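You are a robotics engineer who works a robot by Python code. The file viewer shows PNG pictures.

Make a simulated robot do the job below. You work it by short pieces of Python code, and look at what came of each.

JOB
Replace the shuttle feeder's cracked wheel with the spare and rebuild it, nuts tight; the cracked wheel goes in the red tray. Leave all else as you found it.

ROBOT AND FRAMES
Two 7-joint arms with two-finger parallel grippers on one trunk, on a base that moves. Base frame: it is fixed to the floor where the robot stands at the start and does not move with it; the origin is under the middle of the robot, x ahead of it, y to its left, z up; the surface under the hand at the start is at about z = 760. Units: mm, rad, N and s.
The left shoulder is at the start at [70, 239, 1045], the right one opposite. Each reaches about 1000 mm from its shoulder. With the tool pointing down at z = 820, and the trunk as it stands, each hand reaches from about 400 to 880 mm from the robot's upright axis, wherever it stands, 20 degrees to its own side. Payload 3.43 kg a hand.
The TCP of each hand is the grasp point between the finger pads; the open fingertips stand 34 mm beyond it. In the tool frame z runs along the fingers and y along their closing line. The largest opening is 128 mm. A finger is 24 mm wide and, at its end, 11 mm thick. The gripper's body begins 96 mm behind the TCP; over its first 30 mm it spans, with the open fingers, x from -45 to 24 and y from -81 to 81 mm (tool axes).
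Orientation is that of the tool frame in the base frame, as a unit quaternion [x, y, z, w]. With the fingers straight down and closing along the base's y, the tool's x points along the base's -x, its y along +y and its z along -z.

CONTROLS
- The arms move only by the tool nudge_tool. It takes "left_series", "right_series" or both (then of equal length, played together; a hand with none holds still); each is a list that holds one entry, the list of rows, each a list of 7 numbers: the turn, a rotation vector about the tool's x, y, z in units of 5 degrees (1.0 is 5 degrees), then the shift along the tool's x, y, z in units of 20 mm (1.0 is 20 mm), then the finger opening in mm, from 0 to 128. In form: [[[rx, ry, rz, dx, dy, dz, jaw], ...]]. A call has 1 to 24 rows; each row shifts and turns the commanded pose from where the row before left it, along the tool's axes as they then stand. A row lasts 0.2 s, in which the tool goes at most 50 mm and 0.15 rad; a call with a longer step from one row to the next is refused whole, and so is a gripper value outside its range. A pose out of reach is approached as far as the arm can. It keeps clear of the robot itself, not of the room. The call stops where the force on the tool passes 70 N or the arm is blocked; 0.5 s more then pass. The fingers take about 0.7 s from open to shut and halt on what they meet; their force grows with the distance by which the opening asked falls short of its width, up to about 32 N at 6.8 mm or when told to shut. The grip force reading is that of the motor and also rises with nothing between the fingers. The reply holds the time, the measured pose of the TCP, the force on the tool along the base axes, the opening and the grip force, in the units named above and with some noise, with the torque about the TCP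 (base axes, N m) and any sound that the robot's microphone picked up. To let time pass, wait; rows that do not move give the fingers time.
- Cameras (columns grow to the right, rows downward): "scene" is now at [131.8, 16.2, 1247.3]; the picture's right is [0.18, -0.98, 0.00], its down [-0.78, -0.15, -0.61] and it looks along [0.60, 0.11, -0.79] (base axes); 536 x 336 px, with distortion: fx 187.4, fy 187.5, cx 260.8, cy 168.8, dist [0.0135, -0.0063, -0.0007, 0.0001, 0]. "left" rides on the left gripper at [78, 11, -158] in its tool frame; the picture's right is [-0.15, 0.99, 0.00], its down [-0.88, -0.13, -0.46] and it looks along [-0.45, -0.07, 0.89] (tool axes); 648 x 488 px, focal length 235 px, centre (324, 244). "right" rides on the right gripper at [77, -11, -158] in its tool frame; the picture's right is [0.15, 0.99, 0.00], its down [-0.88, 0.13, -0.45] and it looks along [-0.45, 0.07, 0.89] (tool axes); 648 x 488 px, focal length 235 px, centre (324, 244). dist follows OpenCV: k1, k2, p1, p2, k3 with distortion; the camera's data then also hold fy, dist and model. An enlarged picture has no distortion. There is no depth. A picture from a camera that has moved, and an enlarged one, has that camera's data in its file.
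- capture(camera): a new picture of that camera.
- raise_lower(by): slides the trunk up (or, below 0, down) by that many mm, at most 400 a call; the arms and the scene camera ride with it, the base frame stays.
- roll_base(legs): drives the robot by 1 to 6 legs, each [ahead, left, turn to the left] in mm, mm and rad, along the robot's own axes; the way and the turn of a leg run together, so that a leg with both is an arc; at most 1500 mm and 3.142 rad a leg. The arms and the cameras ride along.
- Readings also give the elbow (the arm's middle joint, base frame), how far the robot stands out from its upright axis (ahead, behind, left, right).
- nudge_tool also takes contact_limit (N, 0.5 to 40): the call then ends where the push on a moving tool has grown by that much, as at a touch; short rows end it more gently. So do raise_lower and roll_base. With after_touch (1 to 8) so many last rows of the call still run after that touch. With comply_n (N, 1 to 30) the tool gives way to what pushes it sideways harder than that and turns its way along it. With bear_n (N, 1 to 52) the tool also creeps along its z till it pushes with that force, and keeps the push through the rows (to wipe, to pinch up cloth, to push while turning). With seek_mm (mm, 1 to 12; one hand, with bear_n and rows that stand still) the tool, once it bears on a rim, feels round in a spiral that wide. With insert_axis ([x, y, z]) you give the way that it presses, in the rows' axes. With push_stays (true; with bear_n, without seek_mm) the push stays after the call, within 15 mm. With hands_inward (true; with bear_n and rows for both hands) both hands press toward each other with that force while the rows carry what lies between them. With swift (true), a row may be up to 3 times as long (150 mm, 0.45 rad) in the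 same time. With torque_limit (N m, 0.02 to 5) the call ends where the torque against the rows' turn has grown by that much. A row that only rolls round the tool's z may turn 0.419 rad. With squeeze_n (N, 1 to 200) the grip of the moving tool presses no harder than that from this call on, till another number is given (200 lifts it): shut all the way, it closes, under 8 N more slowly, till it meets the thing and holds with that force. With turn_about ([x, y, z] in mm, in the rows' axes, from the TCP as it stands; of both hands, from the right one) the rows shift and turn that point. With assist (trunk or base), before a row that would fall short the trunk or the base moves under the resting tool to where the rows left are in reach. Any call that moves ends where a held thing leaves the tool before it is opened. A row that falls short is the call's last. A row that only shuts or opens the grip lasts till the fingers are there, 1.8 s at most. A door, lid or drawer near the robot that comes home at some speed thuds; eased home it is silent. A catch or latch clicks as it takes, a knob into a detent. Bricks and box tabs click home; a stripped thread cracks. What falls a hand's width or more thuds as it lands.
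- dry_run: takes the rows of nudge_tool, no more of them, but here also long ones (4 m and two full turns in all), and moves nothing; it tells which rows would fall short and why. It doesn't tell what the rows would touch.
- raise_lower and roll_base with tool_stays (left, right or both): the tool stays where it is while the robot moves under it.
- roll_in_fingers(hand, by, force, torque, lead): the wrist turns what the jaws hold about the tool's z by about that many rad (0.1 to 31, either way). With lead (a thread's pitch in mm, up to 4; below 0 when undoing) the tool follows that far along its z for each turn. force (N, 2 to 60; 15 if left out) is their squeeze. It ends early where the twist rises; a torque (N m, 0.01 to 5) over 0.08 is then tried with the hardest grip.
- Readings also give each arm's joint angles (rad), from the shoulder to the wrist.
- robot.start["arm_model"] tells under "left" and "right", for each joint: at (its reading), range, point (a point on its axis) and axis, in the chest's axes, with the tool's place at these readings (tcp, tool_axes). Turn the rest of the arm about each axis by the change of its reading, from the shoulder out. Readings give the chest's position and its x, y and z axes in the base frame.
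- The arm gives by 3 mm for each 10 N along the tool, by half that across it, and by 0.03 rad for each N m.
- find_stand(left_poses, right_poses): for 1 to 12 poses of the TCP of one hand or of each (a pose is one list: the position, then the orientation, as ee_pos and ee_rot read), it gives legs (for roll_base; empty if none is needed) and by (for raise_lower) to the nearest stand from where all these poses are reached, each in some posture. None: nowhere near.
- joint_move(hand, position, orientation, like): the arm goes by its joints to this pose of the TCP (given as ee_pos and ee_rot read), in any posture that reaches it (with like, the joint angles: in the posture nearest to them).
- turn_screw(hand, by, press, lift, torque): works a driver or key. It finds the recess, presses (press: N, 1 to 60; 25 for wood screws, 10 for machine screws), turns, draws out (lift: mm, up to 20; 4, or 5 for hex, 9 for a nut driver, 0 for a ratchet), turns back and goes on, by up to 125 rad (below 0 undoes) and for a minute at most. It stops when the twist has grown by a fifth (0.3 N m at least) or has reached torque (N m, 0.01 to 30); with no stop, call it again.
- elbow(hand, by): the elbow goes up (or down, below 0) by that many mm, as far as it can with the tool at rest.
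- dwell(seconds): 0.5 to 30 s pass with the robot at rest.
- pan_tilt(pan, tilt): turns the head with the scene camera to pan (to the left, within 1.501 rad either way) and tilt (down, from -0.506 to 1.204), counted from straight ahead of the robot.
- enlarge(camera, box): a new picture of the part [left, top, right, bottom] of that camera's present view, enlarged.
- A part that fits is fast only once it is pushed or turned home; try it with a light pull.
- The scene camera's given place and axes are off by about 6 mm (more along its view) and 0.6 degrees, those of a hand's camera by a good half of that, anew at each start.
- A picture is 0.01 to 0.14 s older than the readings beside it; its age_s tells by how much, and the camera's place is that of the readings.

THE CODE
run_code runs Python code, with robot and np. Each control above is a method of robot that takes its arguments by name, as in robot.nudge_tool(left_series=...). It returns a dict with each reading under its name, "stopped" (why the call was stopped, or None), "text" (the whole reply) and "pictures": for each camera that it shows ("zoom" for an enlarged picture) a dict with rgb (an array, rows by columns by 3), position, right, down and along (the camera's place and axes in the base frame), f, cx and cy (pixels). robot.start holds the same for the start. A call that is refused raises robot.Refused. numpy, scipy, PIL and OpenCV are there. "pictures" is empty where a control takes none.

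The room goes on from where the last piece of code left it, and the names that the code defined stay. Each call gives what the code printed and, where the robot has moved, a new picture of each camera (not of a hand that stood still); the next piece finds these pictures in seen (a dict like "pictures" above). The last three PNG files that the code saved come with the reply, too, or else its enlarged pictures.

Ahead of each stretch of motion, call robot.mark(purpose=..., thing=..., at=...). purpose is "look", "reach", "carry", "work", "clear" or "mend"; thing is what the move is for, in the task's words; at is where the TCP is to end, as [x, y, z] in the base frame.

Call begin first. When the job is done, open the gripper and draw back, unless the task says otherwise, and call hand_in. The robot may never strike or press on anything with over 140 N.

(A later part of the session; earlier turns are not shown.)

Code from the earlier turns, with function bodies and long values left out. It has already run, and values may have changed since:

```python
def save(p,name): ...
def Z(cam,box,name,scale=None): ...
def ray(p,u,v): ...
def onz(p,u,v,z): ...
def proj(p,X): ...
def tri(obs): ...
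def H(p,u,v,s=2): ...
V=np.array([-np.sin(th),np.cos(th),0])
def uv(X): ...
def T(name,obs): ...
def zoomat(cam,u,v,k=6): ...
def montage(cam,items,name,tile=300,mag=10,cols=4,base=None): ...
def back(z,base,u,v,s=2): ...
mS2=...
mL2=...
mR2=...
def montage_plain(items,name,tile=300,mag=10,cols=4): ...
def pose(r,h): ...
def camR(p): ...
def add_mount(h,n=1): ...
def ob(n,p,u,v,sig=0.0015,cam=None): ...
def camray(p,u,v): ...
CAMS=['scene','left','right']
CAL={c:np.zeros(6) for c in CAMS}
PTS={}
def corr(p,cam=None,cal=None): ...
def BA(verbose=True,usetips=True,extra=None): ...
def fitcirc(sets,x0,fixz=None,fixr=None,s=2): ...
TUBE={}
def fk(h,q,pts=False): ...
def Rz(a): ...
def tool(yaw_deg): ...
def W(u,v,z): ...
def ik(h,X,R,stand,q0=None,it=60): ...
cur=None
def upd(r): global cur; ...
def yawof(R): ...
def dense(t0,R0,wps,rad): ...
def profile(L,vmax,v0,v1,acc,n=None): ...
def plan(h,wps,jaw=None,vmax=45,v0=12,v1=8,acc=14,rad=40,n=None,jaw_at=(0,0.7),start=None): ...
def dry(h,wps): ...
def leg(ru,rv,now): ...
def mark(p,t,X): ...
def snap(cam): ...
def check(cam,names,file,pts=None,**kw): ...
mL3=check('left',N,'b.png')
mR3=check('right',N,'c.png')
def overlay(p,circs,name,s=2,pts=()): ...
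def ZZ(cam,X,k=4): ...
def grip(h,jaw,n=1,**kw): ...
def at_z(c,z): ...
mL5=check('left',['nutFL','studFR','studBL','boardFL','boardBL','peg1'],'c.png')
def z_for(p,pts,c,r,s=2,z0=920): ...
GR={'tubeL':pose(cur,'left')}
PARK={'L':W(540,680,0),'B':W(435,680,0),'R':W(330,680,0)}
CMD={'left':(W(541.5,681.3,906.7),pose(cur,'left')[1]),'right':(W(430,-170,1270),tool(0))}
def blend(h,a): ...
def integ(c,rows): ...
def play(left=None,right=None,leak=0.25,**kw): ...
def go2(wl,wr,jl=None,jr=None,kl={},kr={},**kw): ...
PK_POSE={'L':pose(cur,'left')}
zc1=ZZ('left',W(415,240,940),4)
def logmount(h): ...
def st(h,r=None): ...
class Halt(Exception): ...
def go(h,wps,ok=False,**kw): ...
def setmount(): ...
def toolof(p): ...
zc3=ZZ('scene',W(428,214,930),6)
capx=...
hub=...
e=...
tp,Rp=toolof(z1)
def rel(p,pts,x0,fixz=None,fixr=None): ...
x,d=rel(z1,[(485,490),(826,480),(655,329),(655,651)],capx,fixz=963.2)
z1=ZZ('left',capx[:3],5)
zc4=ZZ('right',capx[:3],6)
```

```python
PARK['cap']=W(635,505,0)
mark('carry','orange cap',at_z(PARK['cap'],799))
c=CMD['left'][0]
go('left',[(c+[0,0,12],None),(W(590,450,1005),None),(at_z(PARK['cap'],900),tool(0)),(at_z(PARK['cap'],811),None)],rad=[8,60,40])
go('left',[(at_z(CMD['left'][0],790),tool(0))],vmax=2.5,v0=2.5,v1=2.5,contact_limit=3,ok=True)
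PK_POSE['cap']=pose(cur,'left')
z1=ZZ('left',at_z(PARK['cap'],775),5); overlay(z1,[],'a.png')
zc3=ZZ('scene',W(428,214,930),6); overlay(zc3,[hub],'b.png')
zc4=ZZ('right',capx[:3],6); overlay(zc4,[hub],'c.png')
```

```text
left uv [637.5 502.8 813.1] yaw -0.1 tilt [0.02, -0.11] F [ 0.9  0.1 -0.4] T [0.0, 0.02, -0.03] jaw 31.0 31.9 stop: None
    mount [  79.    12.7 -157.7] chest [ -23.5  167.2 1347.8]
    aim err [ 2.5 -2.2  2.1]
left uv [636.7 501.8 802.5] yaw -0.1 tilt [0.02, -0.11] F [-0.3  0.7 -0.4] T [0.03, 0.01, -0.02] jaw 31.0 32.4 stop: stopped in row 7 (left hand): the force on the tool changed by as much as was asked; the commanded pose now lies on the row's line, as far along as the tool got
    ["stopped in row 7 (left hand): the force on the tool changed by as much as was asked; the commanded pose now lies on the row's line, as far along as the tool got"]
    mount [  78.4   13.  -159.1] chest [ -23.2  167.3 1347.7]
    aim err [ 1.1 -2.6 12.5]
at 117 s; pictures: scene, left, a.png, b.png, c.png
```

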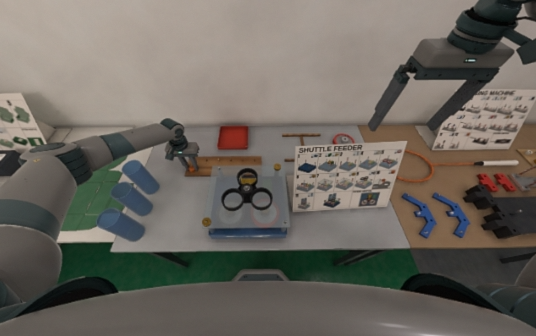

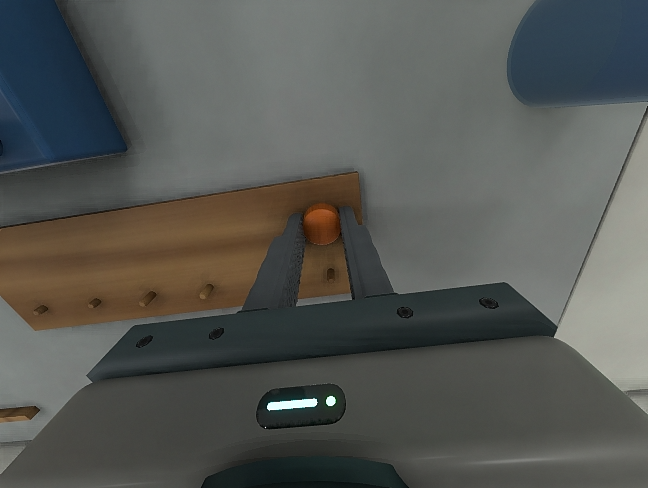

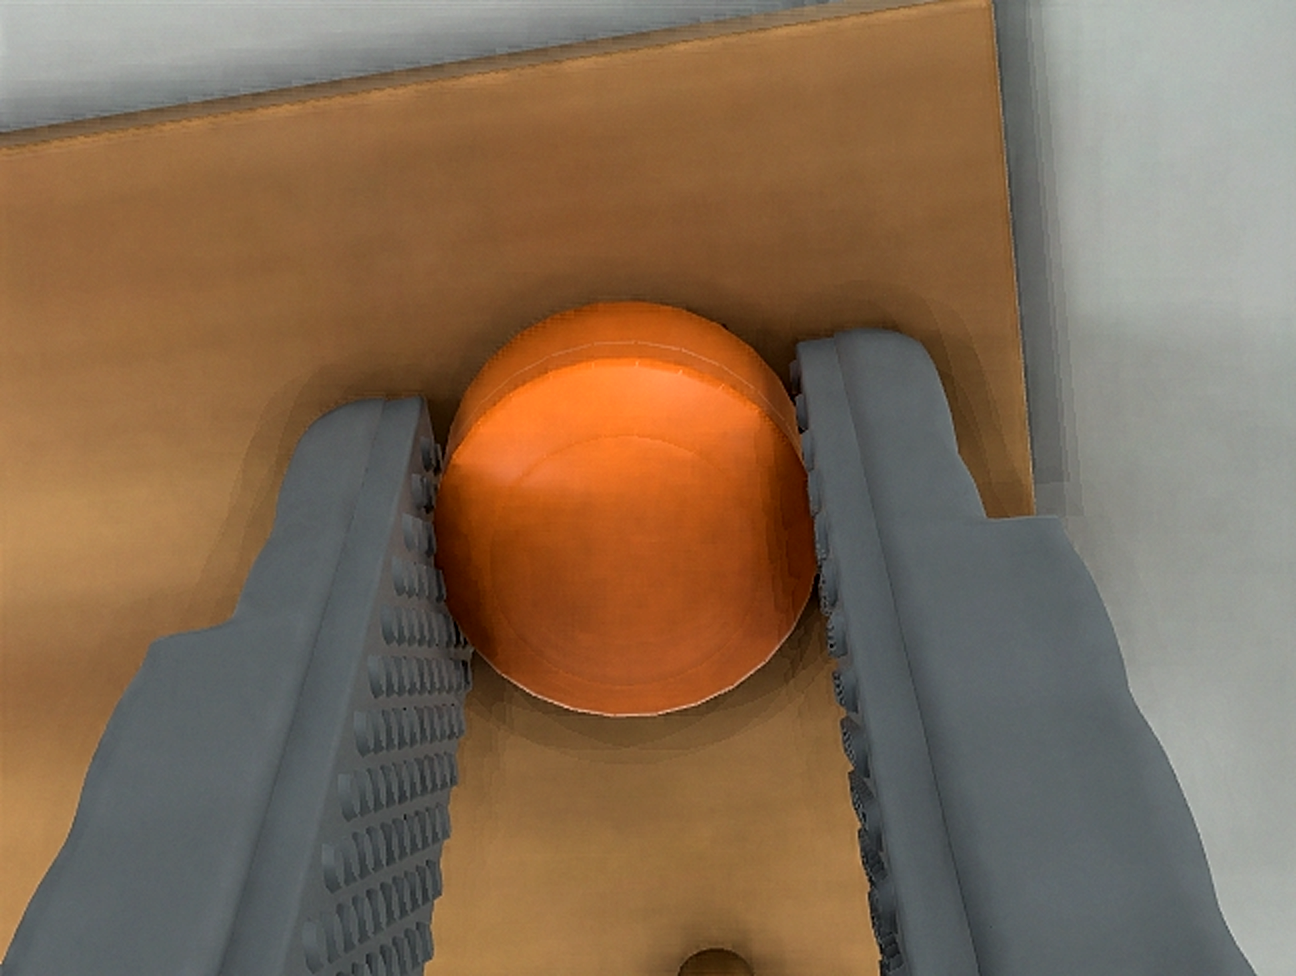

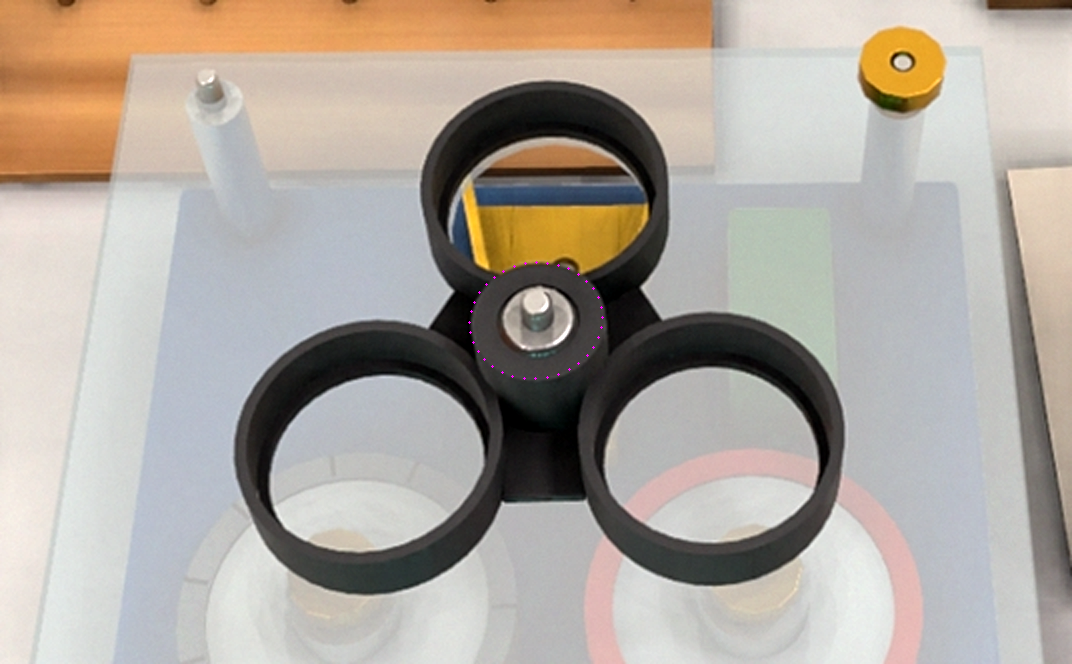

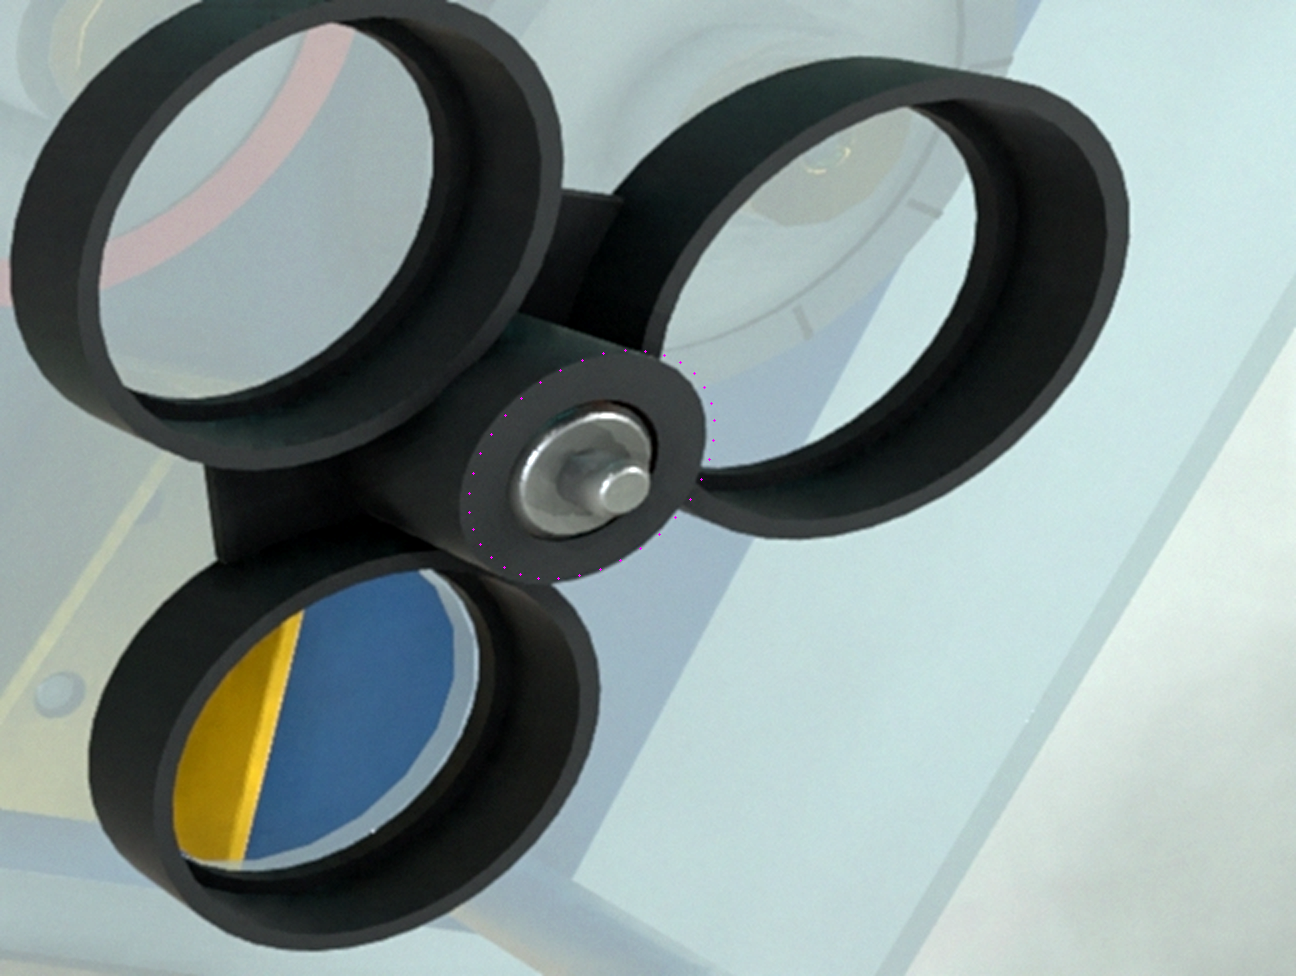

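```python
ob('pin',zc3|{},*H(zc3,536,301)[1:],0.002); ob('pin',zc4,*H(zc4,624,492)[1:],0.002)
mark('clear','orange cap',at_z(PARK['cap'],860))
grip('left',58)
hub[:2]=W(427.8,214.5,0)[:2]
mark('reach','carousel',at_z(hub,970))
go('left',[(at_z(CMD['left'][0],900),None),(W(590,450,1010),None),(at_z(hub,1030),tool(0)),(at_z(hub,1000),None)],rad=[40,60,20],jaw=60)
z1=ZZ('left',hub[:3],5); overlay(z1,[hub],'a.png')
```

```text
left uv [636.5 501.5 802.5] yaw -0.1 tilt [0.02, -0.11] F [-0.1 -0.1  0.5] T [0.05, 0.0, -0.02] jaw 57.5 0.1 stop: None
    mount [  78.1   12.9 -159. ] chest [ -23.4  167.1 1347.8]
left uv [429.  215.1 999.9] yaw -0.1 tilt [0.0, 0.0] F [ 0.1  1.  -0.9] T [0.01, -0.02, 0.0] jaw 59.9 0.0 stop: None
    mount [  78.9   11.5 -159.3] chest [ -23.1  166.9 1345.4]
    aim err [ 1.2  0.6 -0.1]
at 121 s; pictures: scene, left, a.png
```

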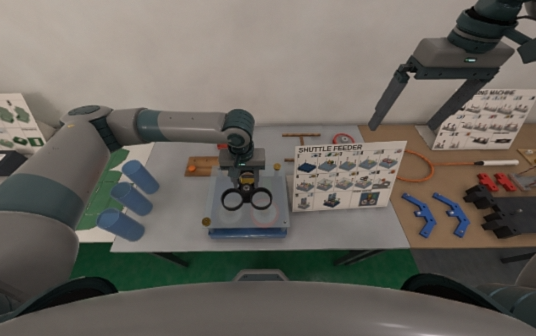

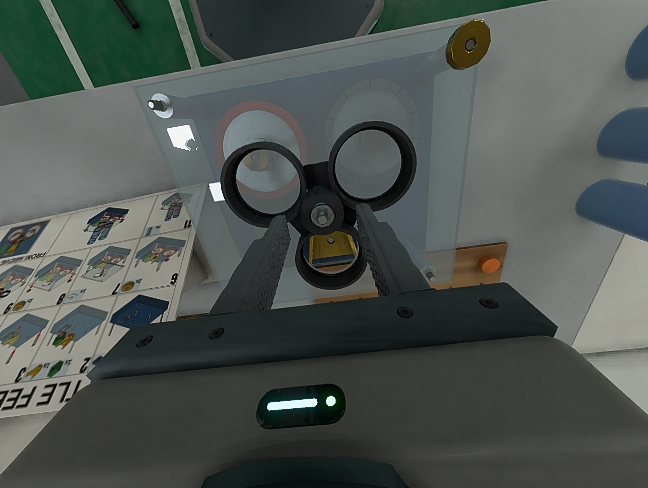

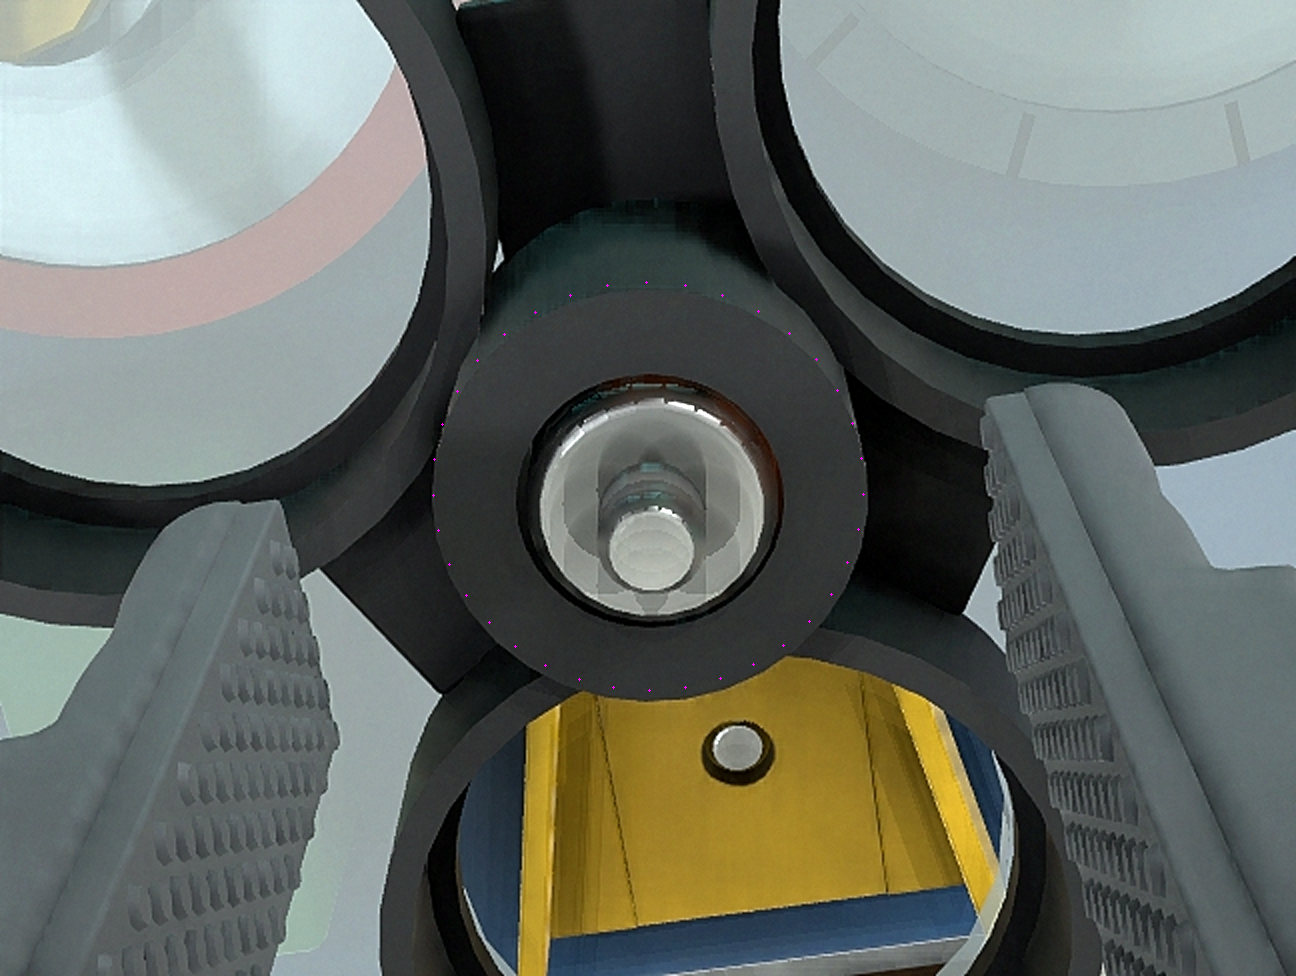

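```python
ob('pin',z1,*H(z1,652,550)[1:],0.0015)
x,d=rel(z1,[(433,495),(868,495),(652,289),(652,701)],hub,fixr=20.0)
x,d=rel(z1,[(433,495),(868,495),(652,289),(652,701)],hub,fixz=948.5)
go('left',[(CMD['left'][0]+[d[0],d[1],970-toolof(z1)[0][2]],None)],vmax=10,v0=10,v1=4)
grip('left',0,1)
GR['car']=pose(cur,'left')
zcar=ZZ('left',hub[:3],3); overlay(zcar,[],'a.png')
F=np.array(cur['left_ft_force']); F[2]=0
PARK['car']=W(440,505,0)
mark('carry','carousel',at_z(PARK['car'],818))
go('left',[(CMD['left'][0]+F*0.15+[0,0,58],None)],vmax=5,v0=3,v1=5,contact_limit=12,ok=True)
zc4=ZZ('right',capx[:3],4); overlay(zc4,[],'c.png')
```

```text
fit [427.3 214.9 951.8] r 20.0 res 0.00 tool at [428.7 214.8 999.9] in tool [ 1.5  0.1 48.2]
fit [428.4 214.7 948.5] r 20.3 res 0.00 tool at [428.7 214.8 999.9] in tool [ 0.3 -0.1 51.4]
left uv [427.3 213.8 971.1] yaw -0.1 tilt [0.0, 0.0] F [-0.7  0.7 -0.2] T [0.0, -0.01, 0.03] jaw 59.9 0.0 stop: None
    mount [  77.5   12.4 -160.7] chest [ -23.8  166.2 1348.7]
    aim err [-0.5 -0.7  1. ]
left uv [427.  213.8 970.9] yaw -0.2 tilt [0.0, 0.0] F [-0.1 -0.6  0.9] T [-0.12, -0.11, -0.02] jaw 40.2 31.9 stop: None
    mount [  77.6   12.3 -160.8] chest [ -24.   166.1 1348.7]
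left uv [ 424.1  215.  1029.5] yaw -0.1 tilt [-0.13, 0.09] F [ 0.8 -0.2 -1.6] T [0.0, 0.0, -0.01] jaw 40.2 31.5 stop: None
    mount [  76.9   11.8 -157.3] chest [ -23.8  166.2 1348.7]
    aim err [-3.4  0.9  1. ]
at 127 s; pictures: scene, left, a.png, c.png
```

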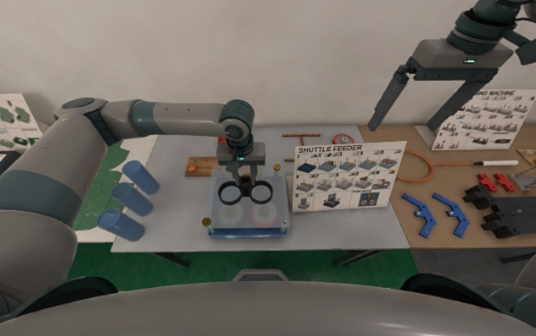

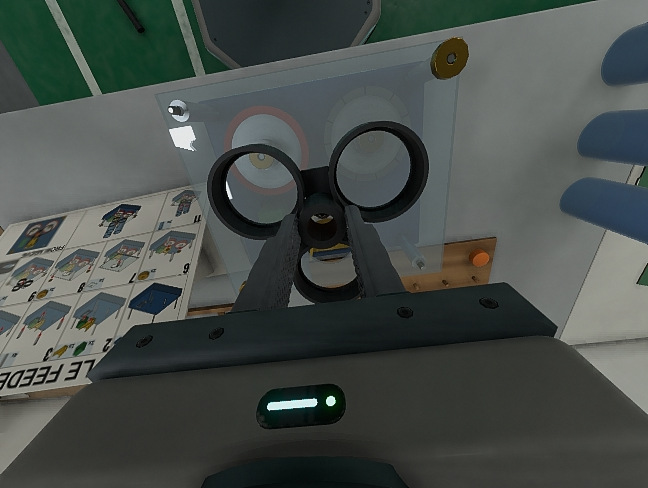

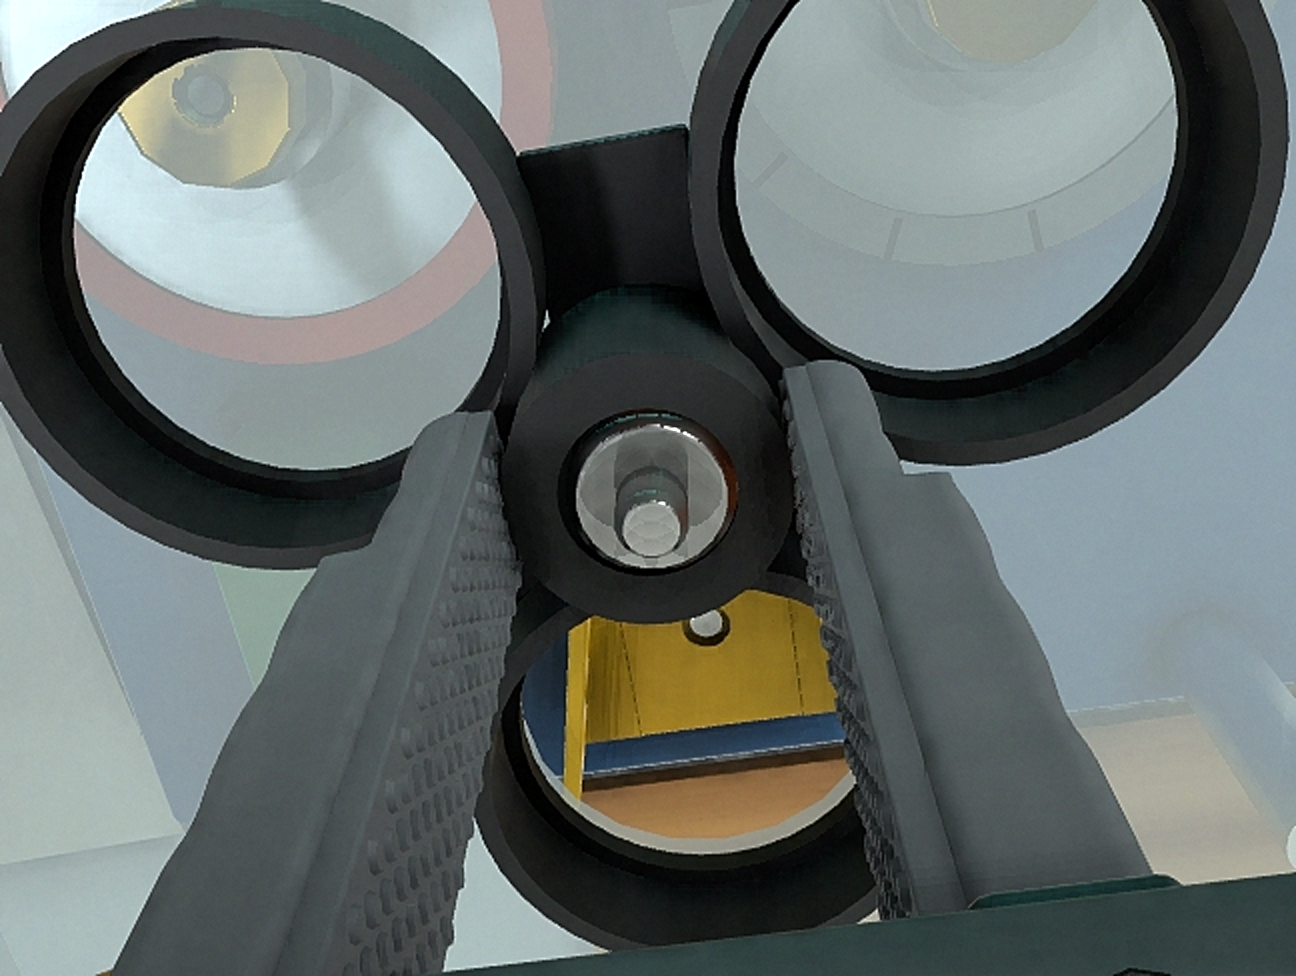

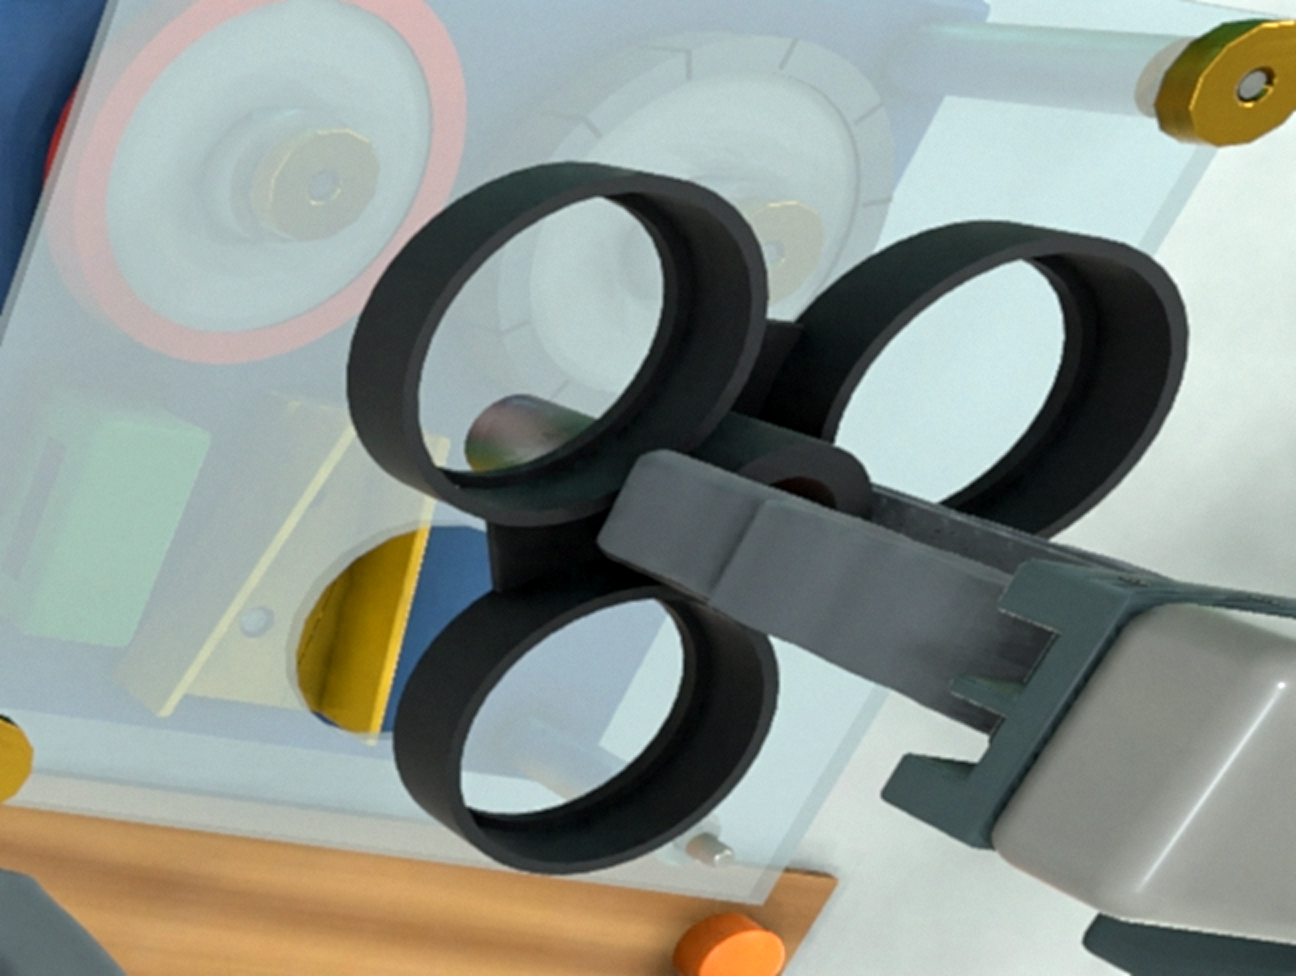

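```python
c=CMD['left'][0]
go('left',[(c+[0,0,14],None),(at_z(PARK['car'],1040),tool(0)),(at_z(PARK['car'],832),None)],rad=[8,45],vmax=40)
go('left',[(at_z(CMD['left'][0],808),tool(0))],vmax=2.5,v0=2.5,v1=2.5,contact_limit=3,ok=True)
PK_POSE['car']=pose(cur,'left')
zcar2=ZZ('left',at_z(PARK['car'],800),3); overlay(zcar2,[],'a.png')
zs5=ZZ('scene',W(428,214,910),4.5); overlay(zs5,[],'b.png')
zr5=ZZ('right',W(428,214,910),3.3); overlay(zr5,[],'c.png')
```

```text
left uv [440.2 506.4 831. ] yaw -0.1 tilt [-0.11, -0.02] F [ 0.6 -0.1 -0.9] T [-0.05, -0.02, -0.02] jaw 40.2 32.1 stop: None
    mount [  78.6   12.1 -159.8] chest [ -22.9  168.6 1346. ]
    aim err [ 0.2  1.4 -1. ]
left uv [440.8 504.3 820.8] yaw -0.2 tilt [-0.11, -0.02] F [-0.   0.3 -1.1] T [0.02, 0.03, 0.01] jaw 40.2 32.0 stop: stopped in row 6 (left hand): the force on the tool changed by as much as was asked; the commanded pose now lies on the row's line, as far along as the tool got
    ["stopped in row 6 (left hand): the force on the tool changed by as much as was asked; the commanded pose now lies on the row's line, as far along as the tool got"]
    mount [  79.6   12.1 -158.8] chest [ -22.6  168.6 1345.9]
    aim err [ 0.8 -1.1 12.8]
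at 133 s; pictures: scene, left, a.png, b.png, c.png
```

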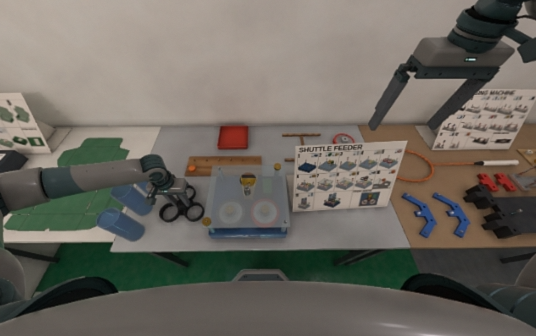

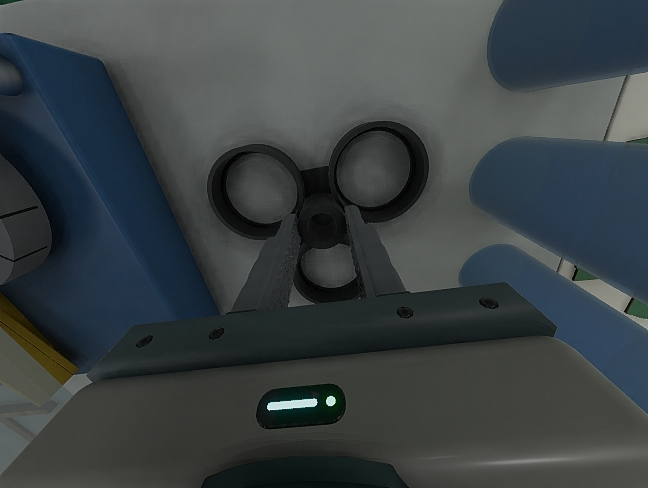

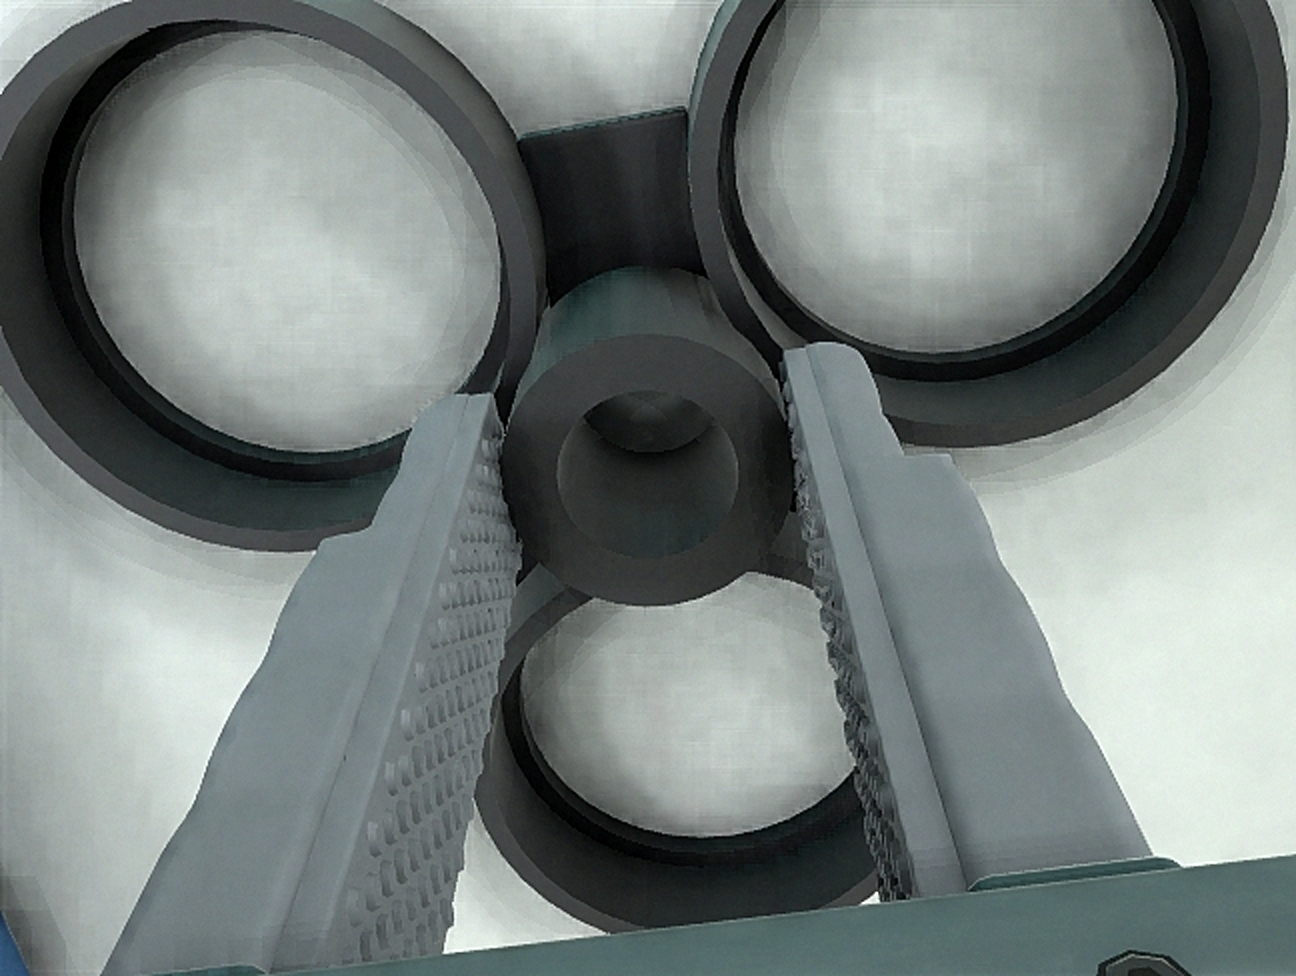

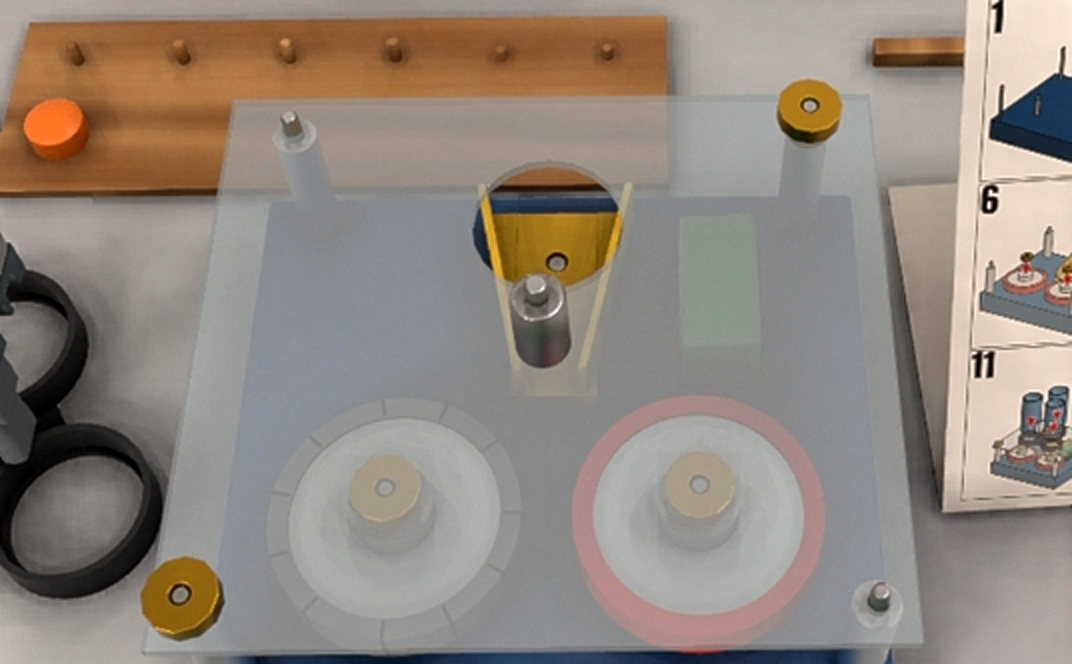

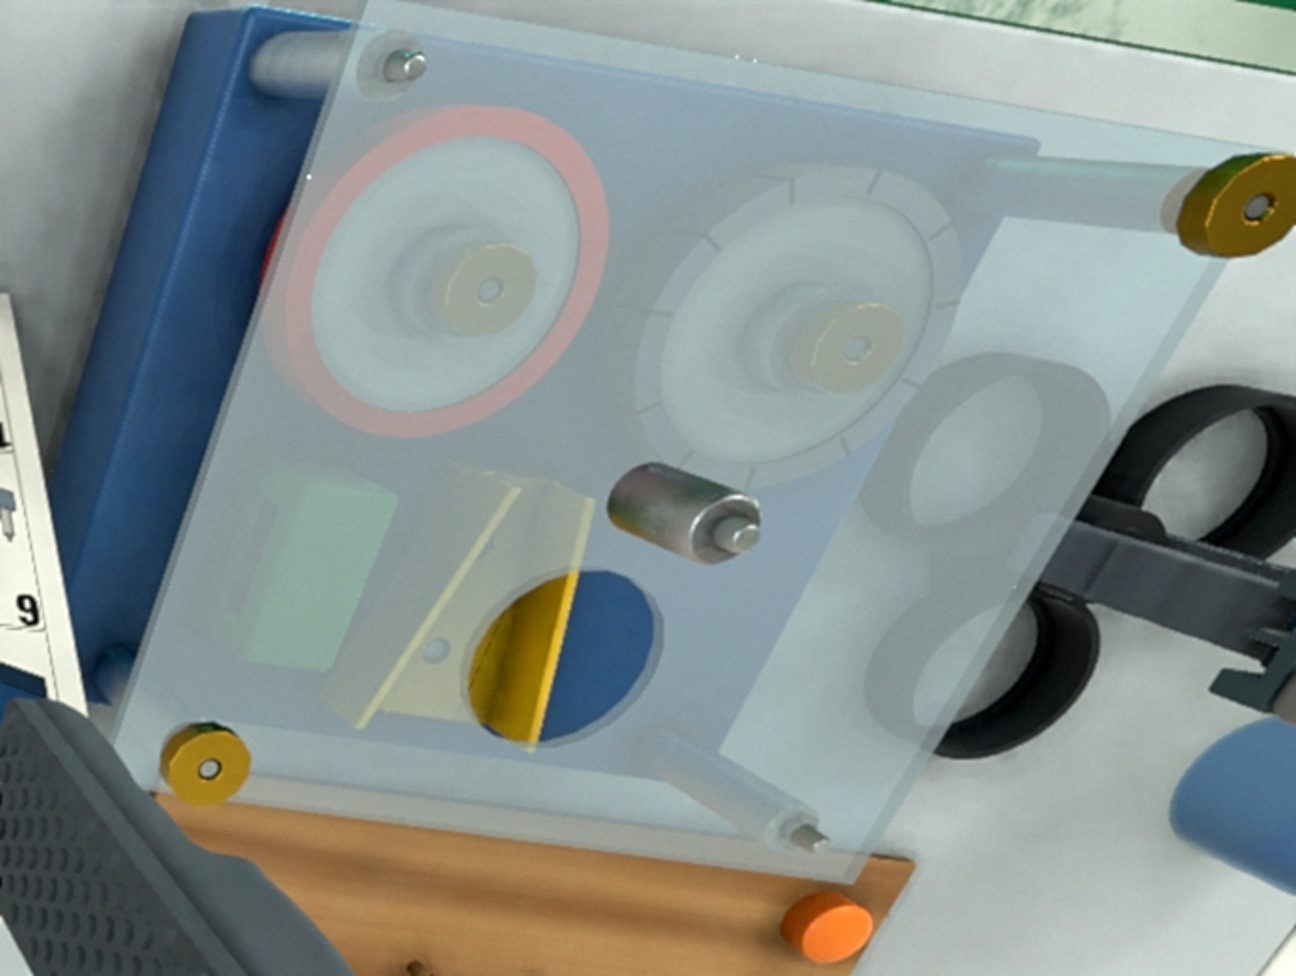

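```python
for n,p,u,v in [('pin',zs5,537,285),('pin',zr5,743,536),('shaftL',zs5,385,487),('shaftL',zr5,857,348),('shaftL',zc1,875,130),('shaftR',zs5,699,485),('shaftR',zr5,490,289),('shaftR',zcar,205,95),
   ('nutFL',zs5,180,594),('nutFL',zr5,1257,207),('nutBR',zs5,810,105),('nutBR',zr5,210,768),('studFR',zs5,881,593),('studFR',zr5,412,65),('studBL',zs5,289,118),('studBL',zr5,821,843),
   ('covBL',zs5,233,99),('covBL',zr5,858,884),('covBR',zs5,869,94),('covFR',zs5,924,641),('covFL',zs5,143,652)]: ob(n,*H(p,u,v),0.002)
ob('sheetTL',mL2['sheetTL'],440,447);ob('sheetTL',mR2['sheetTL'],752,447);ob('sheetTL',mS2['sheetTL'],775,755,0.003)
ob('covFR',mL3['studFR'],657,59); ob('covFR',mL5['studFR'],334,123); ob('covBL',mR3['studBL'],1129,202); ob('covBR',mR3['nutBR'],334,168); ob('covFL',mR3['nutFL'],213,77); ob('covFL',mL3['nutFL'],240,27)
setmount(); BA(False)
for n in PTS: print(n,uv(PTS[n]))
for c in CAMS: print(c,np.round(np.degrees(CAL[c][:3]),2).tolist(),CAL[c][3:])
nFL,e=fitcirc([(zs5,[(143,590),(222,592),(182,557),(180,630)]),(zr5,[(1203,220),(1240,256),(1265,160)])],np.array([*PTS['nutFL'],17.]));print('nutFL top',uv(nFL[:3]),nFL[3],e)
nBR,e=fitcirc([(zs5,[(778,107),(842,107),(810,79),(810,131)]),(zr5,[(165,770),(250,765),(208,806),(208,732)])],np.array([*PTS['nutBR'],17.]));print('nutBR top',uv(nBR[:3]),nBR[3],e)
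dry('left',[(at_z(PARK['car'],1000),None),(at_z(PTS['nutFL'],1000),tool(0)),(at_z(PTS['nutFL'],944),None),(at_z(PTS['nutFL'],944),tool(80)),(at_z(PTS['nutFL'],944),tool(-80))])
dry('left',[(at_z(PARK['car'],1000),None),(at_z(PTS['nutBR'],1000),tool(0)),(at_z(PTS['nutBR'],944),None),(at_z(PTS['nutBR'],944),tool(80)),(at_z(PTS['nutBR'],944),tool(-80))])
zz=ZZ('scene',W(500,480,950),4); overlay(zz,[],'a.png')
zz=ZZ('scene',W(430,-170,1370),3); overlay(zz,[],'b.png')
```

```text
left 26 [  78.5   11.8 -159.2]
right 3 [  78.   -12.9 -159.3]
boardBL [717.  538.4 764.6]
boardBR [719.  159.5 764.5]
boardFL [598.3 538.1 763.3]
nutBR [541.   95.  921.4]
nutFL [314.4 348.5 921.2]
peg1 [688.3 503.8 779.1]
peg6 [688.8 193.6 772.9]
sheetBL [407.5  25.9 762.9]
spare [ 809.1 -297.1  794.1]
studBL [540.3 334.6 916. ]
studFR [314.9  80.3 916.6]
tableFL [256.8 753.6 755.7]
covBL [556.9 364.3 908.7]
covBR [558.8  64.6 905.5]
covFL [297.5 364.5 904.8]
covFR [297.9  64.7 907.2]
pin [428.9 214.6 956.9]
shaftL [372.5 280.8 884.1]
shaftR [373.2 148.1 884.4]
sheetTL [ 558.    33.2 1020.3]
scene [-0.74, 0.05, 0.32] [ 3.6  4.1 -3.7]
left [0.13, 0.02, -0.03] [1.3 1.  4.7]
right [-0.08, 0.18, 0.04] [ 2.2  0.8 -3. ]
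nutFL top [315.5 347.8 921.1] 14.454966164110141 1.1784522442826475
nutBR top [542.5  94.8 920.4] 14.903704746237484 0.5256441599309305
left dry: left hand would fall short: row 2, 3 (row 2: joint 4 at its end (1 is at the shoulder); short by 32.0 mm and 0.0 rad; another posture of the arm reaches the last pose; with assist the robot looks for a place from which the rows are in reach)
left dry: every row is in reach
at 133 s; pictures: scene, a.png, b.png
```

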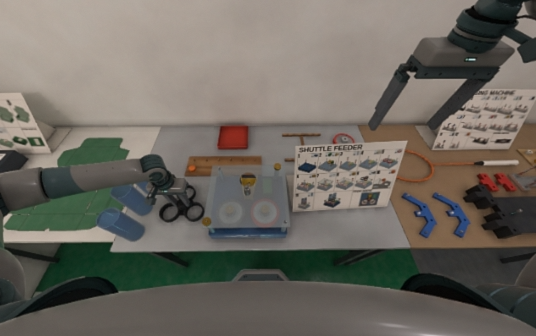

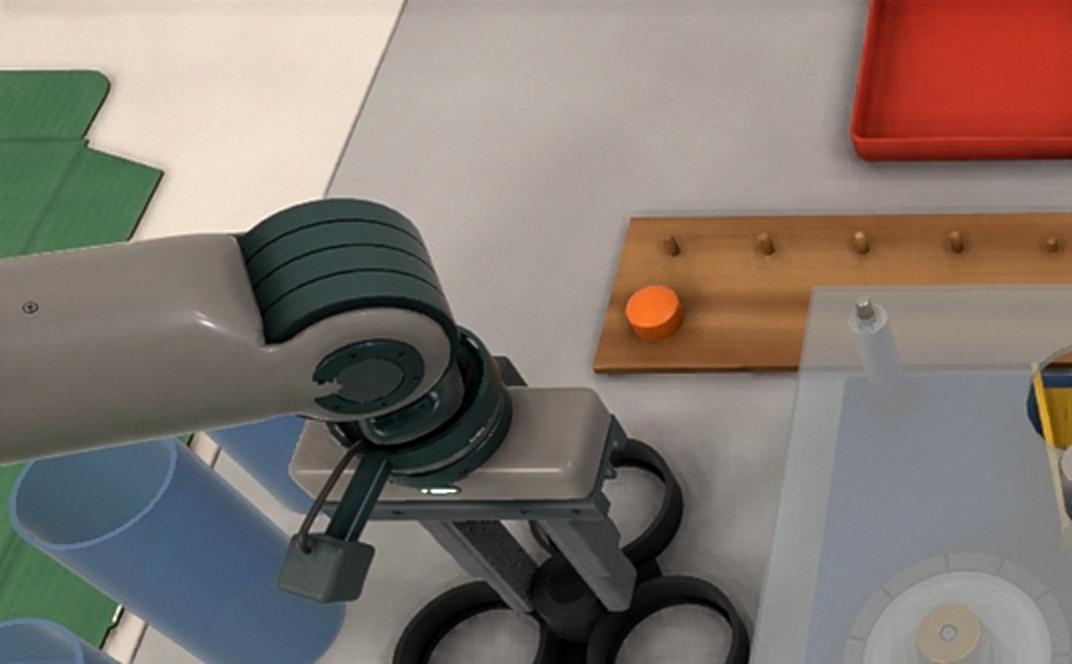

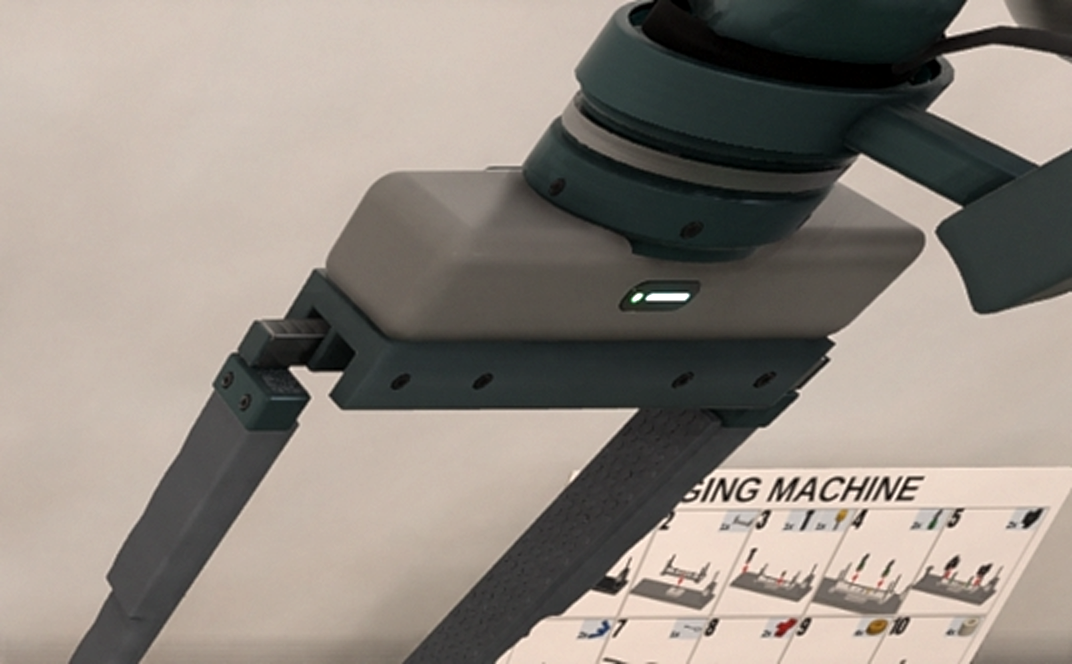

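```python
def trunk(by,**kw):
    before={h:pose(cur,h)[0] for h in CMD}; cz=cur['chest position'][2]
    r=upd(robot.raise_lower(by=by,**kw))
    for h in CMD:
        if kw.get('tool_stays') not in (h,'both'): CMD[h]=(CMD[h][0]+[0,0,by],CMD[h][1])
        blend(h,0.5)
    st('left'); st('right'); print(r['trunk travel left (down, up)'])
    if r['stopped']: raise Halt(r['stopped'])
mark('clear','carousel',at_z(PARK['car'],915))
grip('left',56)
trunk(95)
NFL=PTS['nutFL'].copy()
mark('reach','front-left cover nut',at_z(NFL,945))
wp=[(at_z(CMD['left'][0],975),None),(at_z(NFL,990),tool(0)),(at_z(NFL,970),None)]
dry('left',wp)
go('left',wp,rad=[30,15],jaw=46)
z1=ZZ('left',NFL,5); overlay(z1,[[*NFL,15]],'a.png')
```

```text
left uv [440.7 504.2 820.5] yaw -0.2 tilt [-0.11, -0.02] F [ 1.1 -0.9  0.5] T [0.0, 0.01, 0.0] jaw 56.0 0.0 stop: None
    mount [  79.3   12.  -158.8] chest [ -22.9  168.5 1346. ]
left uv [439.9 505.9 915.2] yaw -0.2 tilt [-0.23, -0.04] F [-0.3 -0.9 -0.4] T [0.05, 0.0, 0.0] jaw 56.0 0.0 stop: None
    mount [  77.4    9.8 -160. ] chest [ -24.3  167.8 1441.1]
right uv [ 428.9 -167.3 1363.4] yaw -0.1 tilt [-0.13, 0.09] F [-1.2 -1.1  0. ] T [-0.01, -0.02, -0.02] jaw 128.0 0.1 stop: None
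    mount [  77.1  -13.  -159.5] chest [ -24.3  167.8 1441.1]
[-917.0, 23.0]
left dry: every row is in reach
left uv [313.2 347.  971. ] yaw -0.2 tilt [0.25, -0.07] F [-0.1 -0.2 -0.7] T [0.02, -0.02, -0.01] jaw 46.3 0.1 stop: None
    mount [  76.9   10.7 -160.1] chest [ -24.8  167.5 1442.1]
    aim err [-1.2 -1.5  1. ]
at 137 s; pictures: scene, right, left, a.png
```

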